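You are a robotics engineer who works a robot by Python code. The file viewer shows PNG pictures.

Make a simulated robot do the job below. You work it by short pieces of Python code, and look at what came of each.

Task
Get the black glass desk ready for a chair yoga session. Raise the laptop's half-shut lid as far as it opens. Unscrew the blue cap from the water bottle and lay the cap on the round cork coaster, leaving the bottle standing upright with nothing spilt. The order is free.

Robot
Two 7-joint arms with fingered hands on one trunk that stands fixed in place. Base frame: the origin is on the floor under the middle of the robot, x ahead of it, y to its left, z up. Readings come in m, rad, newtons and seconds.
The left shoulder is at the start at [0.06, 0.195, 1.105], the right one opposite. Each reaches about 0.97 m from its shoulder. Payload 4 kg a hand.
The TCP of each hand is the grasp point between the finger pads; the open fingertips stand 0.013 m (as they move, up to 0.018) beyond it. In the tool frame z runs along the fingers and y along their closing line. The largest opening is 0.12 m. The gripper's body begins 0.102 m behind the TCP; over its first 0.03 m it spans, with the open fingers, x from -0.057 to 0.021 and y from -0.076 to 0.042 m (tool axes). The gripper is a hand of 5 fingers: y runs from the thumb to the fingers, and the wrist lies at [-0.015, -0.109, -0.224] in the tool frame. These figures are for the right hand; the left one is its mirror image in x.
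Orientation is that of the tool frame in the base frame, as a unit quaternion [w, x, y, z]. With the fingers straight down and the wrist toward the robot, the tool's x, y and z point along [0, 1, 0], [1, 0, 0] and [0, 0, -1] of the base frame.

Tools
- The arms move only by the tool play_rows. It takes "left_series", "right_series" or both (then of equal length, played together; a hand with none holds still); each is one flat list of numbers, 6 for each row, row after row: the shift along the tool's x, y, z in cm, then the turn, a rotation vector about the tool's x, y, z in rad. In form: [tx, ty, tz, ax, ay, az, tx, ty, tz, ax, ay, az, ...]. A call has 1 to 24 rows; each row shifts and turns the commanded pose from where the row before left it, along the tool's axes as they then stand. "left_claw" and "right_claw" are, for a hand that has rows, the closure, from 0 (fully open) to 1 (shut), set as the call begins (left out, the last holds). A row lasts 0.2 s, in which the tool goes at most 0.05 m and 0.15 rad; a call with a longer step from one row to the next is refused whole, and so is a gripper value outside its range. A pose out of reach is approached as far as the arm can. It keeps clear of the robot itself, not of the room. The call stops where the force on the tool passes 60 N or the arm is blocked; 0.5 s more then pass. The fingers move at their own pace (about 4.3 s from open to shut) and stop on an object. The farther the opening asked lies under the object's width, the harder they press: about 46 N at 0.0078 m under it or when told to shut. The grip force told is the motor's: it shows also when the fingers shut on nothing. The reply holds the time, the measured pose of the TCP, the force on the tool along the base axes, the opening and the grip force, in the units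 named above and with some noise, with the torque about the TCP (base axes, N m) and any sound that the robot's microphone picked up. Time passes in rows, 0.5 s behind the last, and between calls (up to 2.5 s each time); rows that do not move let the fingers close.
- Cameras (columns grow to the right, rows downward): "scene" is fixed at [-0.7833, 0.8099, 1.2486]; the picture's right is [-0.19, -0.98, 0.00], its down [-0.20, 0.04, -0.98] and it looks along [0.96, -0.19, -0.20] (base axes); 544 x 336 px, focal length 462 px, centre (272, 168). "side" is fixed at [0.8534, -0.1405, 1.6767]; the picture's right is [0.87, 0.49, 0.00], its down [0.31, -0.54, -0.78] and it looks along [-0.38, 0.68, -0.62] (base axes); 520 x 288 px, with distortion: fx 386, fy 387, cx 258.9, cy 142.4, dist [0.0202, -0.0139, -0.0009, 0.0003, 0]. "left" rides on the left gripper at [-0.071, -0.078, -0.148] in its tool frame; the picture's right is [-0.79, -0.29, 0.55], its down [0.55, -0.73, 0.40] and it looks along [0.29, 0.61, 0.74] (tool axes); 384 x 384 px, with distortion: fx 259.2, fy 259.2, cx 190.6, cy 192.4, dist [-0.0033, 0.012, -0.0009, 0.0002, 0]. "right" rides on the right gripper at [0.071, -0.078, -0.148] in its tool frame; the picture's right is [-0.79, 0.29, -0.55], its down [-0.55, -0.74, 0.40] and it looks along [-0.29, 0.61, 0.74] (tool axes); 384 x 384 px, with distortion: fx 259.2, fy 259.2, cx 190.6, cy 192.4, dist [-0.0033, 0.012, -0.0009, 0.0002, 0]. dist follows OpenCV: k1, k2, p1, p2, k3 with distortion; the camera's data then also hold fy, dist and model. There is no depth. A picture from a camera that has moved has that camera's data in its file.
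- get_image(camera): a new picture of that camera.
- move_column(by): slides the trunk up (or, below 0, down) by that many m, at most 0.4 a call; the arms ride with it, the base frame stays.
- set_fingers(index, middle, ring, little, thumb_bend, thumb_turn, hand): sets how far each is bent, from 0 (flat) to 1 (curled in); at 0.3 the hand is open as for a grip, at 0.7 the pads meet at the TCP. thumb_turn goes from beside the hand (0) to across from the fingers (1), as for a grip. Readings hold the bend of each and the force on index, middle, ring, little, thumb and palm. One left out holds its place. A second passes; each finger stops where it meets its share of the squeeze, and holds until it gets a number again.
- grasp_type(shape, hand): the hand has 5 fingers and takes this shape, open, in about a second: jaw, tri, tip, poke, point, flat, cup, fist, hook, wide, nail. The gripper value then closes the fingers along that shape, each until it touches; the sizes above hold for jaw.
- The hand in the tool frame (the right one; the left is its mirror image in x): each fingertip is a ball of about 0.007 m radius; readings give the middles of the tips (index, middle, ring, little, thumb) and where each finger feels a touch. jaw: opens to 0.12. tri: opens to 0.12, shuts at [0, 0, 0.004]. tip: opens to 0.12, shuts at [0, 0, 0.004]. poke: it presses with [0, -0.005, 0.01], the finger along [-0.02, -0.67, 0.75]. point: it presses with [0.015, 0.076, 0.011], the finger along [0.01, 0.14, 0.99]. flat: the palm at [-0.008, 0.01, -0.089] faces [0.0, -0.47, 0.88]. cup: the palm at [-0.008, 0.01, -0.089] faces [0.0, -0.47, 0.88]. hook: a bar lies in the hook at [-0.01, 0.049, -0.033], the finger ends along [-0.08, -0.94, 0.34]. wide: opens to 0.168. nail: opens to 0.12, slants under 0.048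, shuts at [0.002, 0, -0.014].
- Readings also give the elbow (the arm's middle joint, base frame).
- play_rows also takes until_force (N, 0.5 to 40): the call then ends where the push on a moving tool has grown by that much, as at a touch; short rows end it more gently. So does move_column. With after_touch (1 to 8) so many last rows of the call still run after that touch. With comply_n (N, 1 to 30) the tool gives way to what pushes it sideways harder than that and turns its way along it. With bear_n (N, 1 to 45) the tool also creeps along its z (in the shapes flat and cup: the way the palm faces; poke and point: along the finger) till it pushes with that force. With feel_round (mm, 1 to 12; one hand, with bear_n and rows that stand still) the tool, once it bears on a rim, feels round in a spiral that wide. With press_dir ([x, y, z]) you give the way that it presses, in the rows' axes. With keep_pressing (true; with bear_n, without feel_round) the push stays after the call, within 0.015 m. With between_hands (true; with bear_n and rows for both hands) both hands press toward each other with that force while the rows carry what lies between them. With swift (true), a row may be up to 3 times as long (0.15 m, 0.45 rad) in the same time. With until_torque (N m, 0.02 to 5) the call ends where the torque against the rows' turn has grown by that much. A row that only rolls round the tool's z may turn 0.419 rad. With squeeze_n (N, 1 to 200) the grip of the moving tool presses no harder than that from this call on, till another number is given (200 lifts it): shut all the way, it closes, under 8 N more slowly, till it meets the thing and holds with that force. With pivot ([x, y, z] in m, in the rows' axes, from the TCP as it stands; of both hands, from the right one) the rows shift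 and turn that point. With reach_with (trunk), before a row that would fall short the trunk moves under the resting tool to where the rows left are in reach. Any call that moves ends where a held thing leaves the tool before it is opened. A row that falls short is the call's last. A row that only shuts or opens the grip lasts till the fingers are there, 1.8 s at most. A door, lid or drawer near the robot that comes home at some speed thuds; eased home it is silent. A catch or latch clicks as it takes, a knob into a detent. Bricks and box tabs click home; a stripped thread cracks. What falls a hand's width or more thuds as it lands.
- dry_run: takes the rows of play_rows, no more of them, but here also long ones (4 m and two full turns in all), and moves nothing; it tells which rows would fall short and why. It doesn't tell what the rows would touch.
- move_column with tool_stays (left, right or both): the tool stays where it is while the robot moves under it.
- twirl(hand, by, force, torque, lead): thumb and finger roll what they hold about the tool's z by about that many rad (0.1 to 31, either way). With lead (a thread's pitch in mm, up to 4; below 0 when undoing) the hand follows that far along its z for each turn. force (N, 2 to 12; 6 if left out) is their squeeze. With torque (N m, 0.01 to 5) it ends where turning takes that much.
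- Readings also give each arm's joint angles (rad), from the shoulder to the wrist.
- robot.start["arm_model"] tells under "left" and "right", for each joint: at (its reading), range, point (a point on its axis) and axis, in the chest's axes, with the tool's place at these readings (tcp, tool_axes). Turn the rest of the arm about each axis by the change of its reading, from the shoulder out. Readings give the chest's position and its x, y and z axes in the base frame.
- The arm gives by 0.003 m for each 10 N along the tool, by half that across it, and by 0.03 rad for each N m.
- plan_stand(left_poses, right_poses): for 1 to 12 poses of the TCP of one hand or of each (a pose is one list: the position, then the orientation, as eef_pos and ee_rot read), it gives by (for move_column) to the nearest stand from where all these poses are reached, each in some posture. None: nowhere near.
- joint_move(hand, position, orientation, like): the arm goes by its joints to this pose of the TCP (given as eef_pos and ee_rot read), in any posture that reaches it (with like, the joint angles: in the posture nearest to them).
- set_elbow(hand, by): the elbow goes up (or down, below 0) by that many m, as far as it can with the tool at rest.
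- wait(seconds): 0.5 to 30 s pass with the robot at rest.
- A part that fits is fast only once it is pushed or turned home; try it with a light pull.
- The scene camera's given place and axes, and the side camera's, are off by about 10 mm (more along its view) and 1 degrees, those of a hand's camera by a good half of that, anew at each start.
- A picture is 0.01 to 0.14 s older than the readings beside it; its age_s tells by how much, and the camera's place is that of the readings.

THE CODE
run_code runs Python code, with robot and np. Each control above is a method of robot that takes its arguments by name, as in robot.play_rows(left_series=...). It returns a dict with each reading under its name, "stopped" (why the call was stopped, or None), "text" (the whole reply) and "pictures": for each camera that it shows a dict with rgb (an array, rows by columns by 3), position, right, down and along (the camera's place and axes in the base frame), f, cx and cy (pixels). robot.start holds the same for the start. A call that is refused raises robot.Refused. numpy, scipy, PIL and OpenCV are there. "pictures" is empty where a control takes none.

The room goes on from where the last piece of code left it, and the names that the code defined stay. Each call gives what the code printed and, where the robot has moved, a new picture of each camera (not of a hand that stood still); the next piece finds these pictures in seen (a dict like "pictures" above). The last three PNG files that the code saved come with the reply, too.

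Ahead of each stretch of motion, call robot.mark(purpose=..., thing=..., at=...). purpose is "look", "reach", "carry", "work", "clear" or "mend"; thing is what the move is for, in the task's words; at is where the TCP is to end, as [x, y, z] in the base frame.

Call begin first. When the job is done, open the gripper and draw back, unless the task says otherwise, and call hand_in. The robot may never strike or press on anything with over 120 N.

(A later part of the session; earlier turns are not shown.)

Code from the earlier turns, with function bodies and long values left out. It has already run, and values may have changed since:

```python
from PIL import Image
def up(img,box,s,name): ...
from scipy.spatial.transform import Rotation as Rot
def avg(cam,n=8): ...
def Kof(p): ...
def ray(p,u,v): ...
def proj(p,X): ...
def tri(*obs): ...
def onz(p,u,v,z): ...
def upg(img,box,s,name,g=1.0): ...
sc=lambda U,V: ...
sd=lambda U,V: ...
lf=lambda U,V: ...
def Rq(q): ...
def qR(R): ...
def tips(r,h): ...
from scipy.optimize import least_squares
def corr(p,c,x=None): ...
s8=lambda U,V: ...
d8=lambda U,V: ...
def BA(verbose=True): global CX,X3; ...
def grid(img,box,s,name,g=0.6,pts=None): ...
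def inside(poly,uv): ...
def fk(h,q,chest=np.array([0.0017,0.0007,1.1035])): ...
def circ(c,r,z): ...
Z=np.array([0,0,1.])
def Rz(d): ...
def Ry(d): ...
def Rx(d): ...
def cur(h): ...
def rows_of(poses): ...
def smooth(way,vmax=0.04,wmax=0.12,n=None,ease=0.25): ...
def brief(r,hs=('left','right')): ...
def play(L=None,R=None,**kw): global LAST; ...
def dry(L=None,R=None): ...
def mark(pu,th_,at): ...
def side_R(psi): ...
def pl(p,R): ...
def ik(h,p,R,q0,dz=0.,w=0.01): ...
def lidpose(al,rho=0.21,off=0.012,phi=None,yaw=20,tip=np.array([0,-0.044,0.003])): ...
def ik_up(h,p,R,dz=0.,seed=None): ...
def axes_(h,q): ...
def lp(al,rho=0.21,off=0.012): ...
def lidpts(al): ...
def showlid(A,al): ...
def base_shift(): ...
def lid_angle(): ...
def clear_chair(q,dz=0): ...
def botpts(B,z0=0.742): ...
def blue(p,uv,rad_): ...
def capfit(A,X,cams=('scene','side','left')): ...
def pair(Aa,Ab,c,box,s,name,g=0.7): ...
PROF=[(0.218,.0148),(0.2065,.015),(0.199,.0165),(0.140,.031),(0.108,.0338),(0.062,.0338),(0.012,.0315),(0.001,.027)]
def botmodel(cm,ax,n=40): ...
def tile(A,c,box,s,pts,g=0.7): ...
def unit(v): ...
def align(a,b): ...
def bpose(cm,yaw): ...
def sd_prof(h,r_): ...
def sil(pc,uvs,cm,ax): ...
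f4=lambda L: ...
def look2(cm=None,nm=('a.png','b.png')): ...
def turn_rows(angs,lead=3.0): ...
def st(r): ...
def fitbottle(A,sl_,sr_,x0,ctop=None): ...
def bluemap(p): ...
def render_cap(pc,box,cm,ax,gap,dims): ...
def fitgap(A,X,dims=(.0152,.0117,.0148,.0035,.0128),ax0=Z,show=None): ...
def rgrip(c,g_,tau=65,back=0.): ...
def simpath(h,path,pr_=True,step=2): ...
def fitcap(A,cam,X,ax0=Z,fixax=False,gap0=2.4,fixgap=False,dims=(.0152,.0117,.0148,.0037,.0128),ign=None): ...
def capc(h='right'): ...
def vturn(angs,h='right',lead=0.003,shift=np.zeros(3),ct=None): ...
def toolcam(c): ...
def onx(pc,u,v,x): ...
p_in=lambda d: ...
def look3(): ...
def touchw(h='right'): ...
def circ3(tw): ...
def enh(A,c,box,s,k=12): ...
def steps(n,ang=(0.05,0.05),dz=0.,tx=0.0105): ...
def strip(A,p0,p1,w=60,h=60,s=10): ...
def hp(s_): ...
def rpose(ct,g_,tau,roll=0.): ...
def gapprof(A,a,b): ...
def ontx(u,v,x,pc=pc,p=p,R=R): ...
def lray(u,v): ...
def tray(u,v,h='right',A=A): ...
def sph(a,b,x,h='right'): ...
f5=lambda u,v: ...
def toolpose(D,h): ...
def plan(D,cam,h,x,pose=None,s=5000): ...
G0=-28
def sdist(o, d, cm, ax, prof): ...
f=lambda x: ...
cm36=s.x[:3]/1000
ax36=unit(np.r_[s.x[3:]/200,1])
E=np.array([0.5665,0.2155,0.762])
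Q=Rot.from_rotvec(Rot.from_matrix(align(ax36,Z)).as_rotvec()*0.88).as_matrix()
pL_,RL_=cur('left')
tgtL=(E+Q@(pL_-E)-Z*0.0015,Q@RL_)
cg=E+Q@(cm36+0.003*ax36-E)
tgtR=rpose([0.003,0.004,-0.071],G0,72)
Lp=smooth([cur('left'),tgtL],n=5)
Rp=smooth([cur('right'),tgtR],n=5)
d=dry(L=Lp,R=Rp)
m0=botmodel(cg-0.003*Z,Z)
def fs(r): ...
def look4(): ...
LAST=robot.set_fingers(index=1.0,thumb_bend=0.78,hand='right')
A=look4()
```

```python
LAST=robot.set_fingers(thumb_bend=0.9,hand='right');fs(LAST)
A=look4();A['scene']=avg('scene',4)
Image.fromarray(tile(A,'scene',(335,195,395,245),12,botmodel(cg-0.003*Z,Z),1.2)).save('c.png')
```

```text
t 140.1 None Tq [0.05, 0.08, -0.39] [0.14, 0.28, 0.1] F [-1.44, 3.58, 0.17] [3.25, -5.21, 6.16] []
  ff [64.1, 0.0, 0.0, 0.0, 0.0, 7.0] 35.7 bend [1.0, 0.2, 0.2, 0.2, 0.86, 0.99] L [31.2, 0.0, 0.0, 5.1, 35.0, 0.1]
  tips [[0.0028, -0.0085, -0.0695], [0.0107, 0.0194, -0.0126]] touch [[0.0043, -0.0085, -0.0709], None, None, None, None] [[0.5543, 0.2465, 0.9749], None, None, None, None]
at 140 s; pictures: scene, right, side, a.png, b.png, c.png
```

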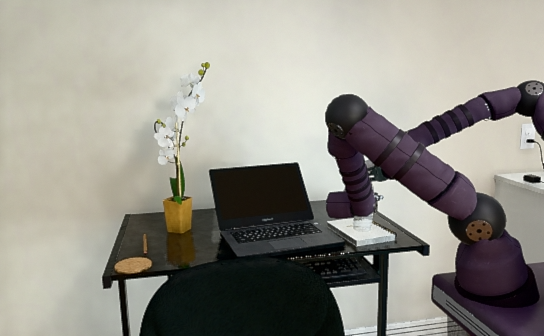

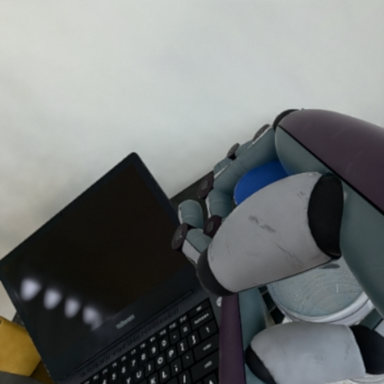

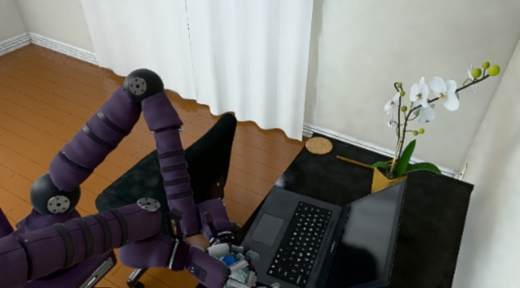

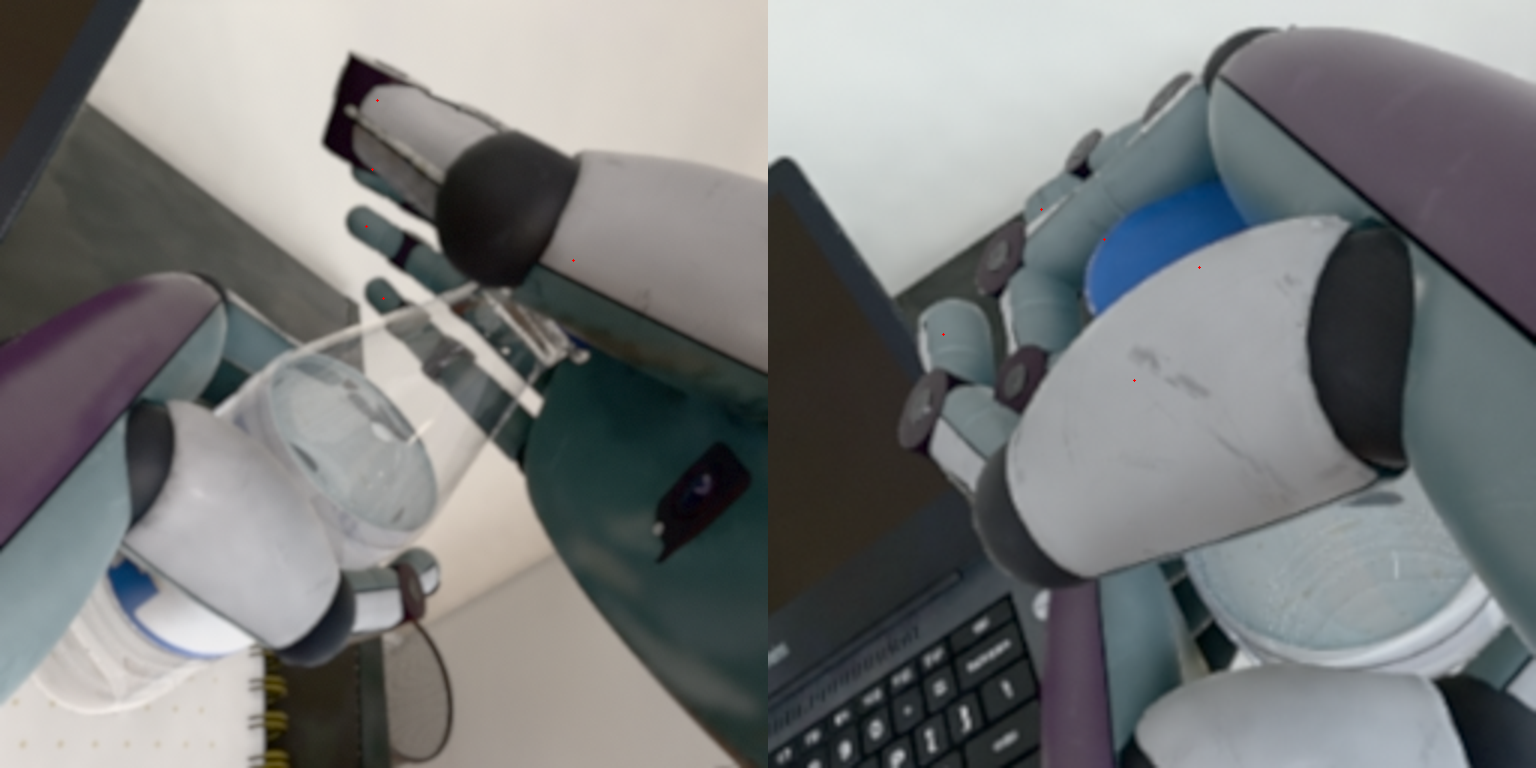

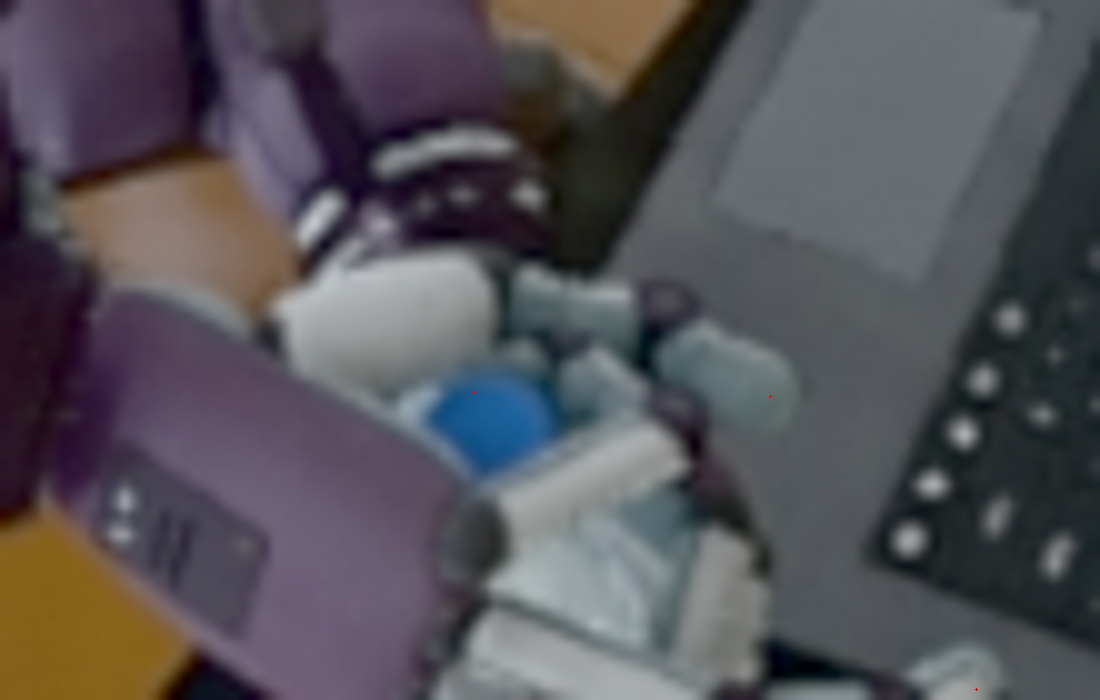

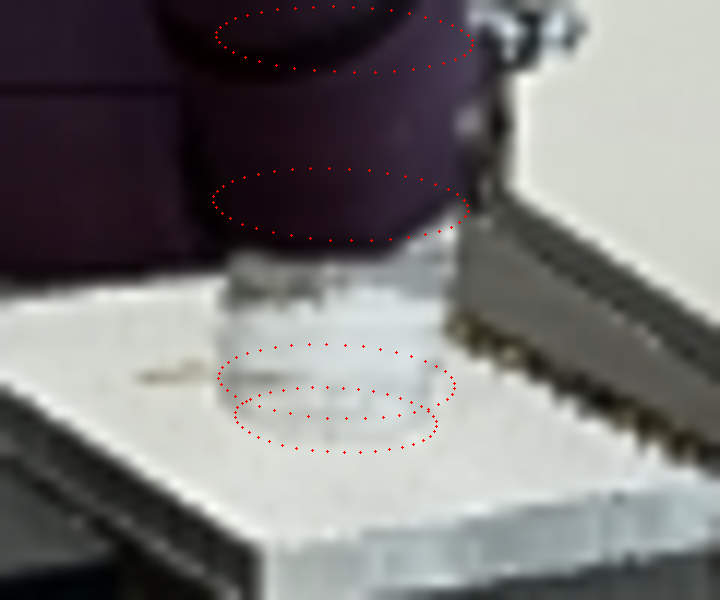

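```python
LAST=robot.set_fingers(thumb_bend=0.97,hand='right');fs(LAST)
A=look4()
```

```text
t 141.6 None Tq [0.0, -0.11, -0.16] [0.06, 0.47, -0.08] F [-1.41, 3.36, 0.5] [1.59, -5.51, 5.77] []
  ff [16.5, 0.1, 0.0, 0.0, 0.0, 5.8] 11.2 bend [0.99, 0.2, 0.2, 0.2, 1.0, 0.75] L [29.2, 0.1, 0.0, 5.5, 34.0, 0.1]
  tips [[0.005, -0.0086, -0.0684], [0.0139, 0.0362, -0.0276]] touch [[0.0085, 0.0243, -0.0675], None, None, None, None] [[0.5852, 0.2344, 0.9775], None, None, None, None]
at 142 s; pictures: scene, right, side, a.png, b.png
```

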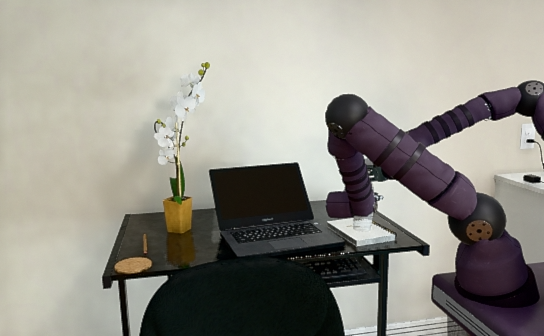

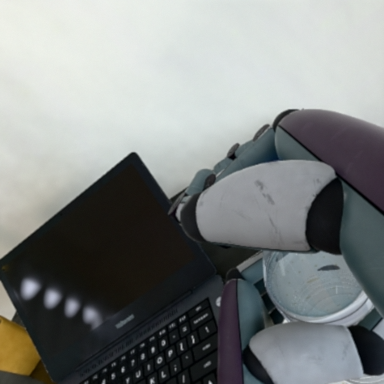

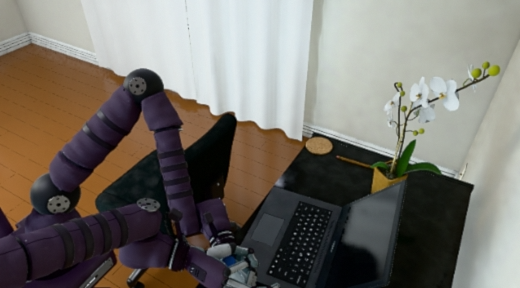

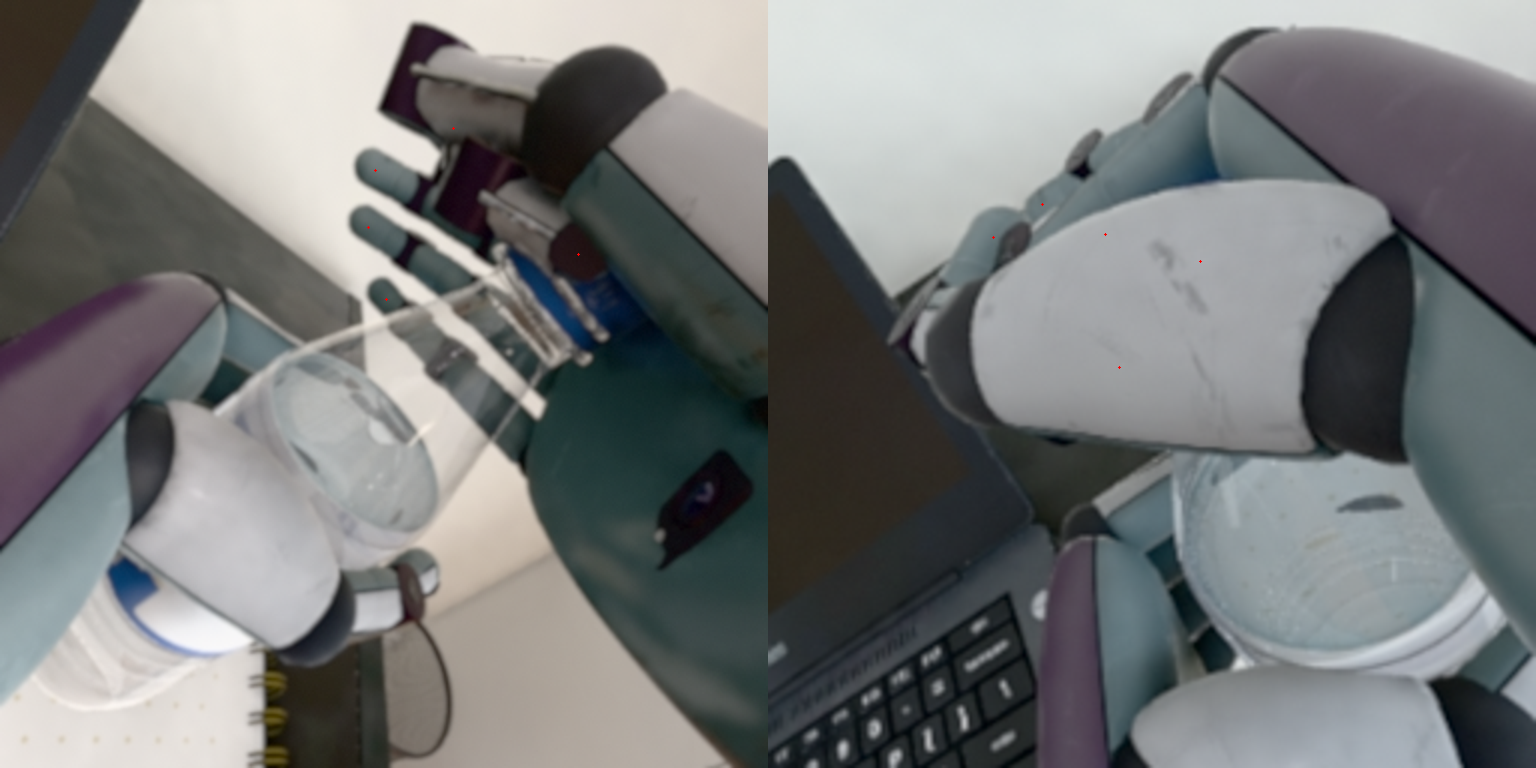

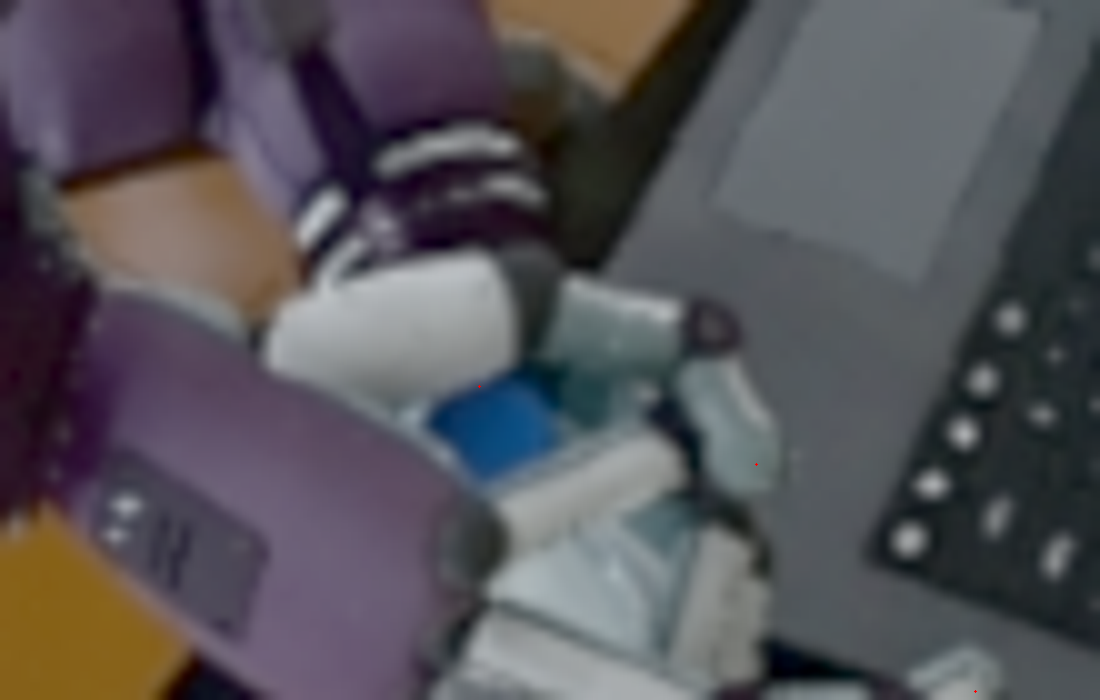

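```python
cg=np.array([0.5675,0.2385,0.9745]);CTL=[-0.041,-0.006,-0.075];TAU,ROLL=83,-16
pa=smooth([cur('right'),rpose([-0.016,0.002,-0.068],G0,76,-6),rpose(CTL,G0,TAU,ROLL)],vmax=0.012,wmax=0.06)
pa2=pa+[rpose(CTL,g,TAU,ROLL) for g in np.arange(G0+7,58,7)]
simpath('right',pa2,True,3);d=dry(R=pa2[:25]);print(d)
if d.startswith('every'):
    mark('mend','blue cap',pa[-1][0])
    LAST=robot.set_fingers(index=0.92,thumb_bend=0.68,hand='right');fs(LAST)
    if LAST['right_finger forces'][0]<2:
        pa=smooth([cur('right'),rpose([-0.016,0.002,-0.068],G0,76,-6),rpose(CTL,G0,TAU,ROLL)],vmax=0.012,wmax=0.06)
        r=play(R=pa);fs(r)
    A=look4()
```

```text
0 [0.593 0.3   0.949] [-0.42  0.88  0.61  1.7   0.81 -0.95  0.18] 0.0 [ 0.32 -0.13  1.19]
3 [0.597 0.302 0.971] [-0.42  0.86  0.61  1.73  0.68 -0.97  0.23] 0.0 [ 0.31 -0.14  1.19]
6 [0.6   0.308 0.998] [-0.43  0.87  0.59  1.75  0.49 -1.06  0.3 ] 0.0 [ 0.32 -0.13  1.19]
9 [0.591 0.315 1.006] [-0.39  0.86  0.6   1.79  0.32 -0.99  0.38] 0.0 [ 0.32 -0.14  1.19]
12 [0.562 0.318 1.006] [-0.18  0.86  0.71  1.86 -0.16 -0.71  0.63] 0.0 [ 0.34 -0.2   1.17]
15 [0.534 0.311 1.006] [ 0.13  1.05  0.99  1.84 -0.87 -0.37  0.98] 0.0 [ 0.38 -0.26  1.09]
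18 [0.51  0.294 1.006] [ 0.04  1.07  0.69  1.63 -1.91 -0.72  1.99] 0.0 [ 0.38 -0.23  1.09]
20 [0.499 0.278 1.006] [-0.07  1.13  0.54  1.38 -2.14 -1.06  2.25] 0.0 [ 0.39 -0.2   1.08]
every row is in reach
right fingertips at the last pose, as now bent (base frame): [[0.552, 0.23, 1.017], [0.545, 0.351, 1.02], [0.554, 0.349, 1.003], [0.572, 0.335, 0.985], [0.538, 0.288, 1.033]]
t 143.0 None Tq [0.01, 0.01, 0.01] [0.0, 0.16, 0.0] F [-0.59, 0.55, 0.44] [0.13, -2.1, 5.69] []
  ff [0.0, 0.1, 0.0, 0.0, 0.0, 0.1] 0.1 bend [0.91, 0.2, 0.2, 0.2, 0.5, 0.99] L [28.2, 0.0, 0.0, 3.9, 34.5, 0.0]
  tips [[0.004, -0.0164, -0.0515], [0.0044, -0.0121, 0.0039]] touch None []
t 145.1 None Tq [-0.03, -0.01, 0.0] [-0.03, 0.45, 0.11] F [-0.8, -0.1, 0.1] [-2.3, -1.0, 3.7] []
  ff [0.0, 0.1, 0.1, 0.0, 0.0, 0.0] 0.1 bend [0.91, 0.2, 0.2, 0.2, 0.48, 0.99] L [29.2, 0.0, 0.0, 5.7, 39.1, 0.0]
  tips [[0.004, -0.0164, -0.0515], [0.0044, -0.0131, 0.005]] touch None []
at 145 s; pictures: scene, right, side, a.png, b.png
```

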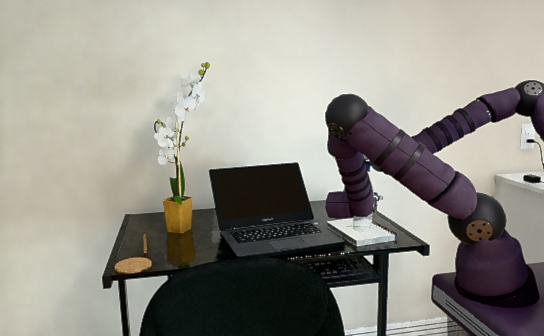

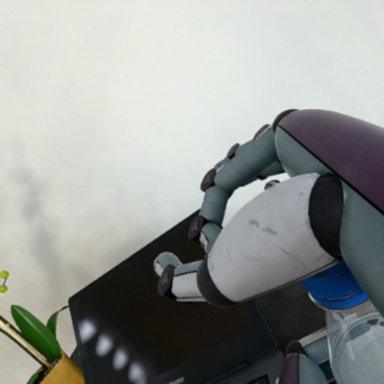

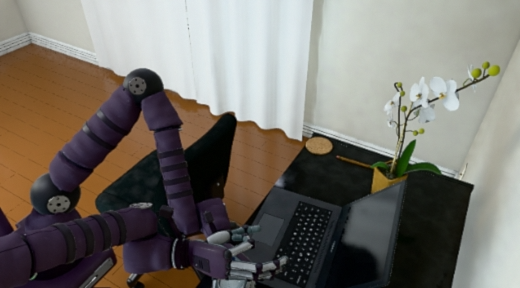

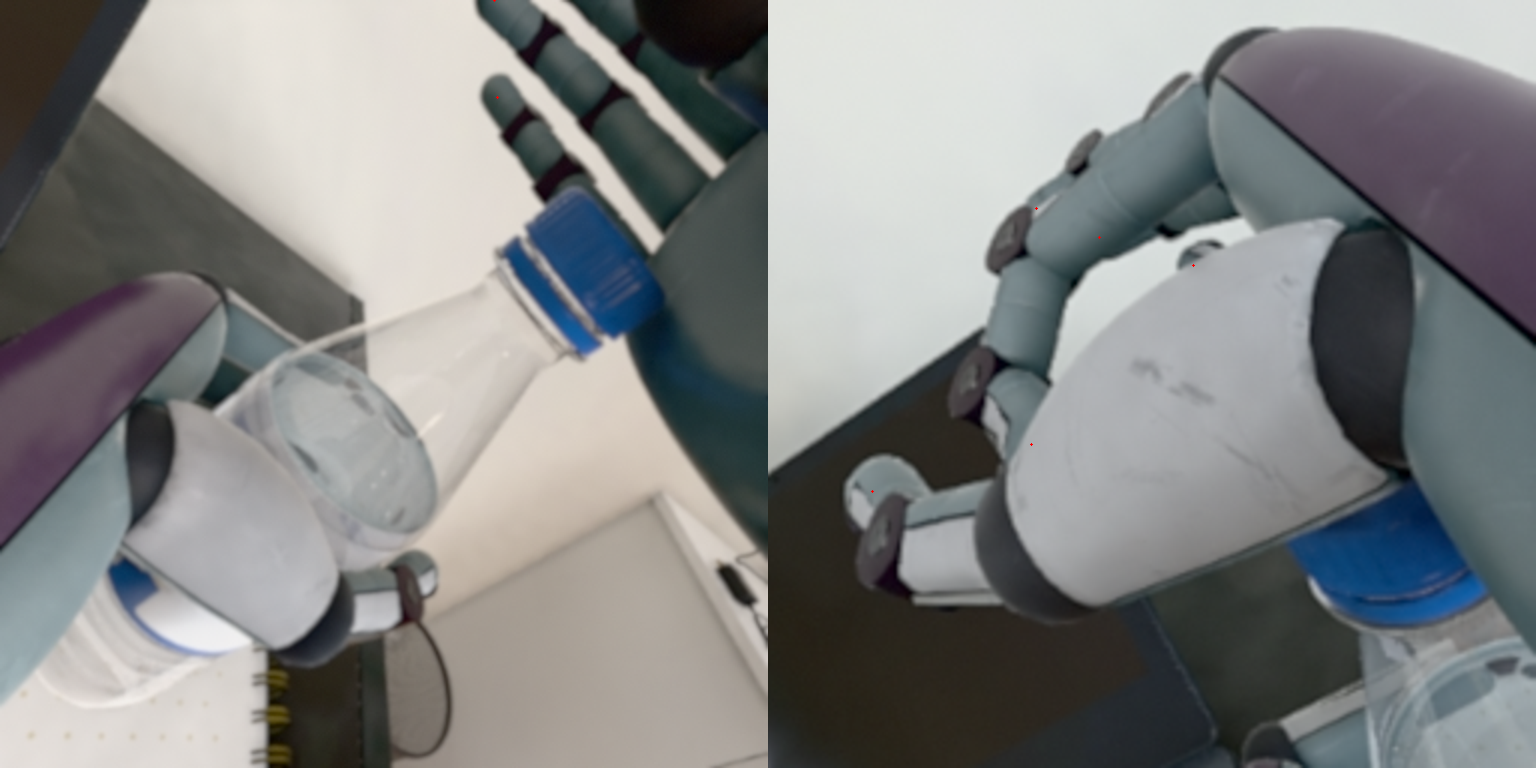

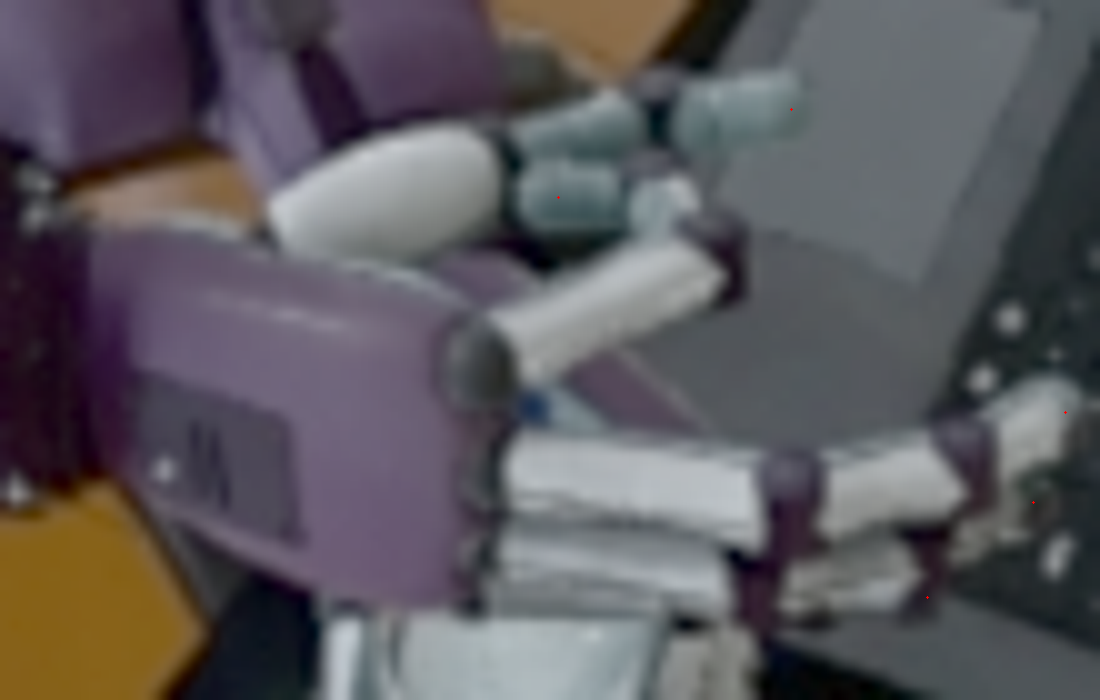

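```python
A={c:avg(c,5) for c in ('left','right','side','scene')};A37=A
m0=botmodel(cg-0.003*Z,Z)
Image.fromarray(np.hstack([tile(A,'left',(224,60,384,220),5,m0,.55),tile(A,'right',(224,224,384,384),5,m0,.6)])).save('a.png')
Image.fromarray(np.hstack([tile(A,'left',(0,184,200,384),3,m0,.9),tile(A,'scene',(335,195,395,245),12,m0,1.2)])).save('b.png')
```

```text
at 145 s; pictures: a.png, b.png
```

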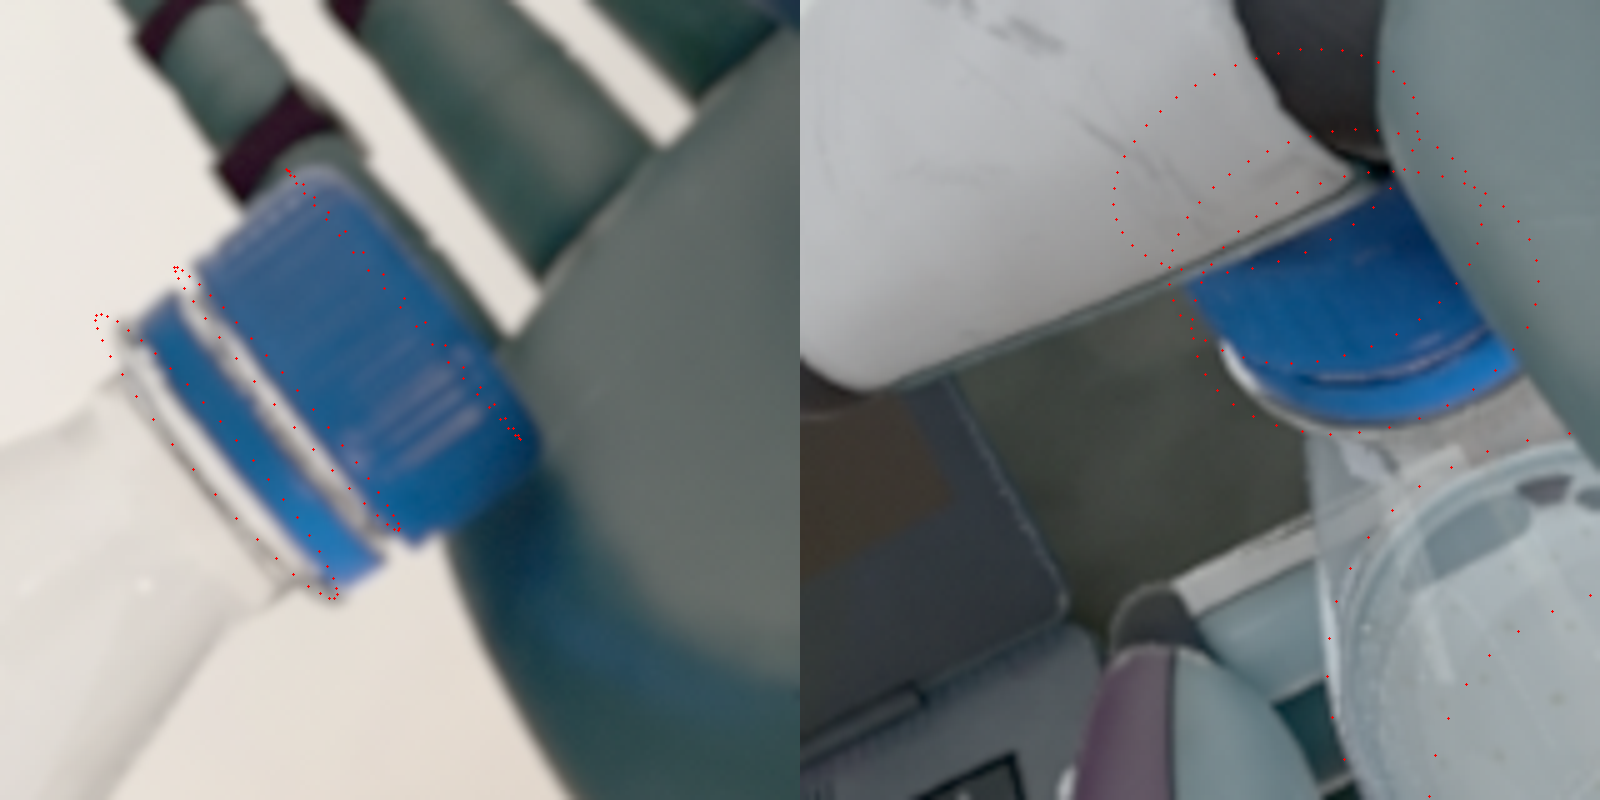

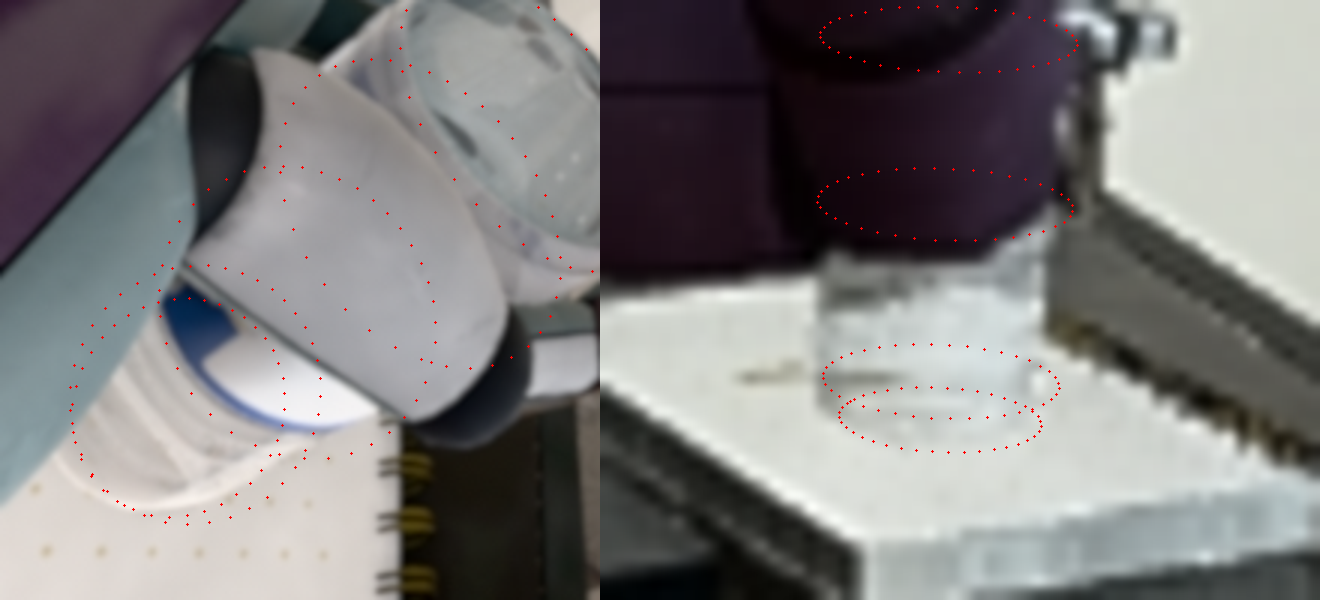

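```python
def silfit(A,obs,x0=(567,237,972.5,0,-8),zp=972.5):
    rays=[ray(corr(A[c],c),u-.4,v-.4) for c,u,v in obs];w=np.array([0.4 if c in('scene','side') else 1 for c,u,v in obs])
    f=lambda x:np.r_[w*np.array([sdist(o,d,x[:3]/1000,unit(np.r_[x[3:]/200,1]),PROF) for o,d in rays]),(x[2]-zp)/2]
    s=least_squares(f,np.array(x0,float),x_scale=1,jac=lambda x:np.array([(f(x+e*.3)-f(x-e*.3))/.6 for e in np.eye(5)]).T,max_nfev=12)
    print(s.fun.round(1));return s.x[:3]/1000,unit(np.r_[s.x[3:]/200,1])
obs=[('left',224+u/5,60+v/5) for u,v in [(250,205),(490,505),(420,250),(115,322),(340,598)]]+[('right',224+(u-800)/5,224+v/5) for u,v in [(1192,305),(1262,407),(1380,428),(1480,402)]]+[('left',u/3,184+v/3) for u,v in [(52,465),(100,503),(170,513),(230,490)]]+[('scene',335+(u-600)/12,195+v/12) for u,v in [(818,290),(817,380),(1050,270),(1040,350)]]
cm37,ax37=silfit(A,obs);p,R=cur('right');print(cm37,ax37,cm37-0.2093*ax37,R.T@(cm37+0.003*ax37-p),R.T@ax37)
gapprof(A,(247,124.4),(292,179.6))
mark('reach','blue cap',p)
LAST=robot.set_fingers(middle=0.95,ring=1.0,little=1.0,hand='right');fs(LAST)
LAST=robot.wait(seconds=1.0);fs(LAST)
def look5():
    A={c:avg(c,3) for c in ('left','right')}
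    Image.fromarray(np.hstack([tile(A,'left',(204,30,384,210),5,tips(LAST,'right'),.55),tile(A,'right',(204,204,384,384),5,tips(LAST,'right'),.6)])).save('a.png')
    Image.fromarray(tile(A,'left',(0,0,384,384),2,None,.8)).save('b.png');return A
A=look5()
```

```text
[  4.   -0.2   6.6   2.8  -3.8  -2.8  -4.4 -14.  -11.8   0.4  -0.1  -0.3  -0.9  -1.8  -1.9  -0.4  -0.3  -2.6]
[0.5586 0.2393 0.9673] [-0.0558 -0.0324  0.9979] [0.5703 0.2461 0.7585] [-0.0437 -0.0147 -0.0779] [ 0.9553  0.2364 -0.1772]
170 [210 249 309] | 210 [211 247 310] | 250 [212 251 311] | 
t 146.4 None Tq [0.01, 0.02, 0.01] [0.04, 0.14, -0.01] F [0.1, 0.35, -0.08] [-0.79, -0.88, 5.94] []
  ff [0.0, 0.0, 0.1, 0.0, 0.0, 0.0] 0.0 bend [0.92, 0.78, 0.77, 0.73, 0.69, 1.0] L [30.0, 0.1, 0.0, 3.7, 35.5, 0.1]
  tips [[0.0041, -0.0177, -0.0515], [0.0048, -0.0123, 0.0043]] touch None []
t 147.4 None Tq [-0.01, 0.01, -0.01] [0.02, 0.31, 0.06] F [0.02, -0.11, 0.1] [0.11, -0.5, 6.51] []
  ff [0.0, 0.0, 0.0, 0.0, 0.0, 0.0] 0.1 bend [0.91, 0.92, 0.94, 0.87, 0.49, 1.0] L [28.5, 0.0, 0.1, 4.2, 36.4, 0.0]
  tips [[0.0047, -0.0158, -0.0504], [0.0057, -0.013, 0.0045]] touch None []
at 147 s; pictures: scene, side, a.png, b.png
```

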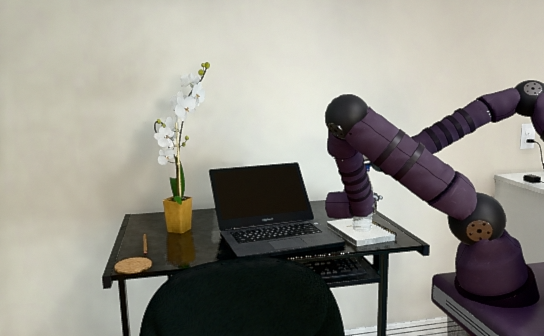

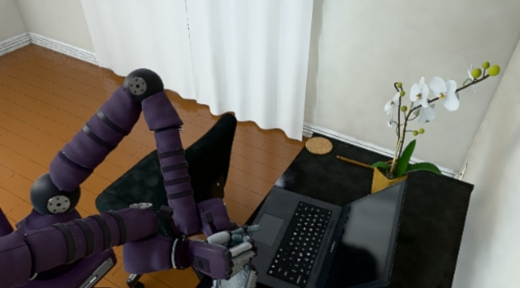

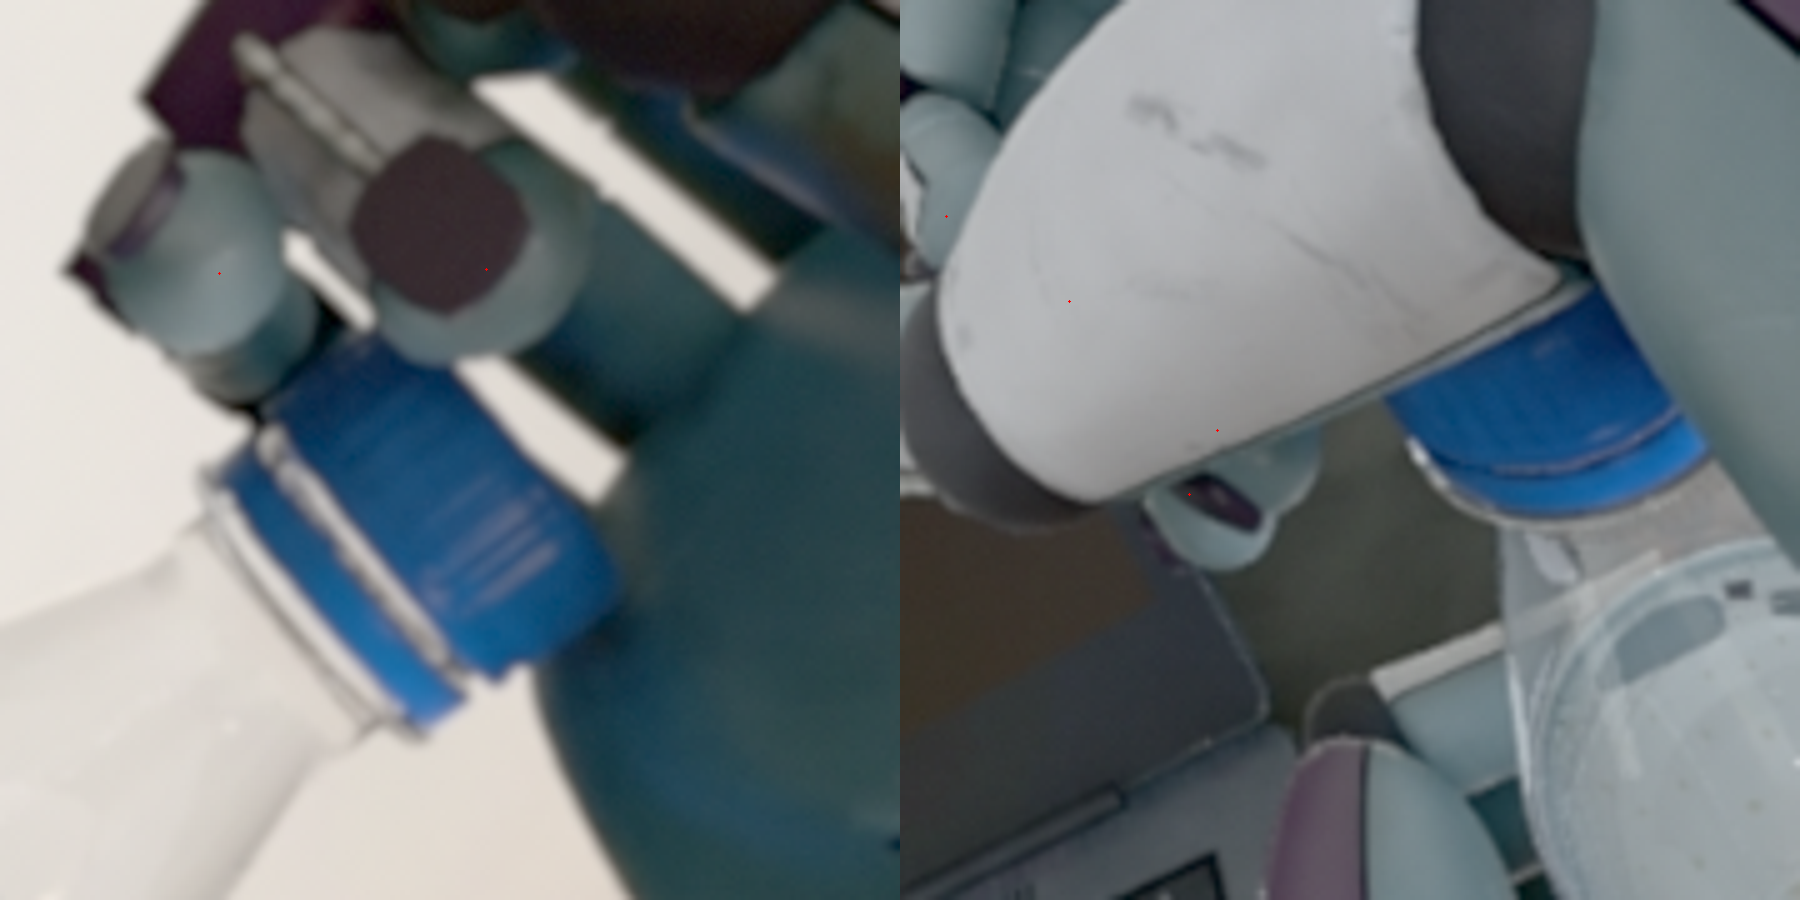

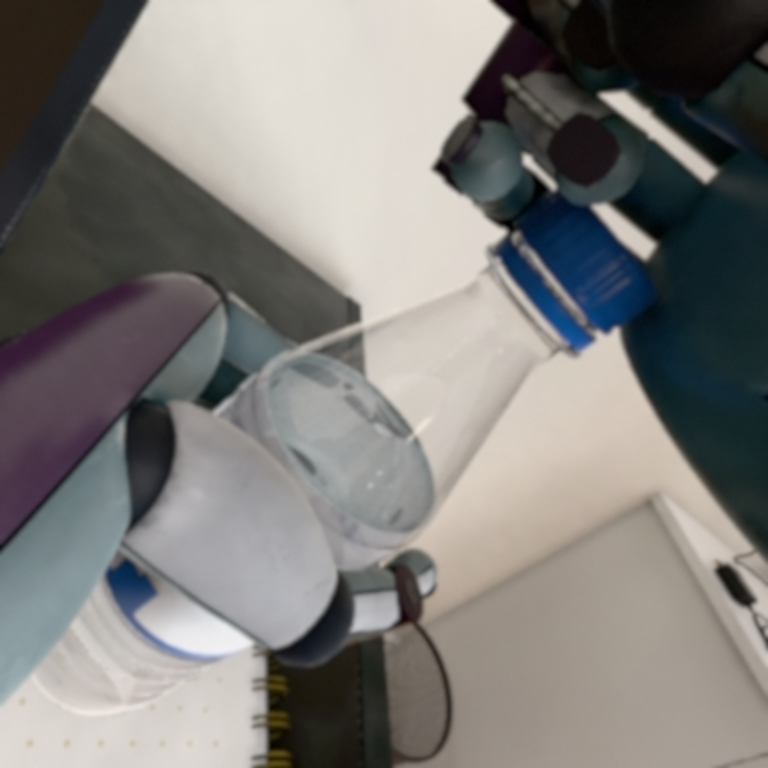

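```python
def fs(r):
    print('t',r['clock'],r['stopped'],'Tq',r['right_torque'],r['left_torque'],'F',r.get('right_mean force') or r['right_wrist_force'],r.get('left_mean force') or r['left_wrist_force'],[(k,v) for k,v in r.items() if 'sound' in k or 'hear' in k])
    print('  ff',r['right_finger forces'],r['right_finger_force'],'bend',r['right_bend'],'L',r['left_finger forces'])
    print('  tips',[r['right_fingertips'][i] for i in (2,3)],'touch',r.get('right_touch'),touchw())
LAST=robot.wait(seconds=1.3);fs(LAST)
A=look5()
```

```text
t 148.7 None Tq [0.1, 0.02, -0.25] [0.22, 0.38, 0.14] F [-0.4, 0.86, 0.06] [-0.75, -2.15, 6.18] []
  ff [0.0, 0.1, 0.0, 12.0, 0.0, 0.1] 6.4 bend [0.91, 0.95, 1.0, 0.96, 0.46, 1.0] L [28.6, 0.0, 0.0, 4.4, 35.4, 0.0]
  tips [[-0.0243, -0.0137, -0.0752], [-0.0347, -0.0179, -0.0731]] touch [None, None, None, [-0.0365, -0.0142, -0.0707], None] [None, None, None, [0.5588, 0.249, 0.9761], None]
at 149 s; pictures: scene, side, a.png, b.png
```

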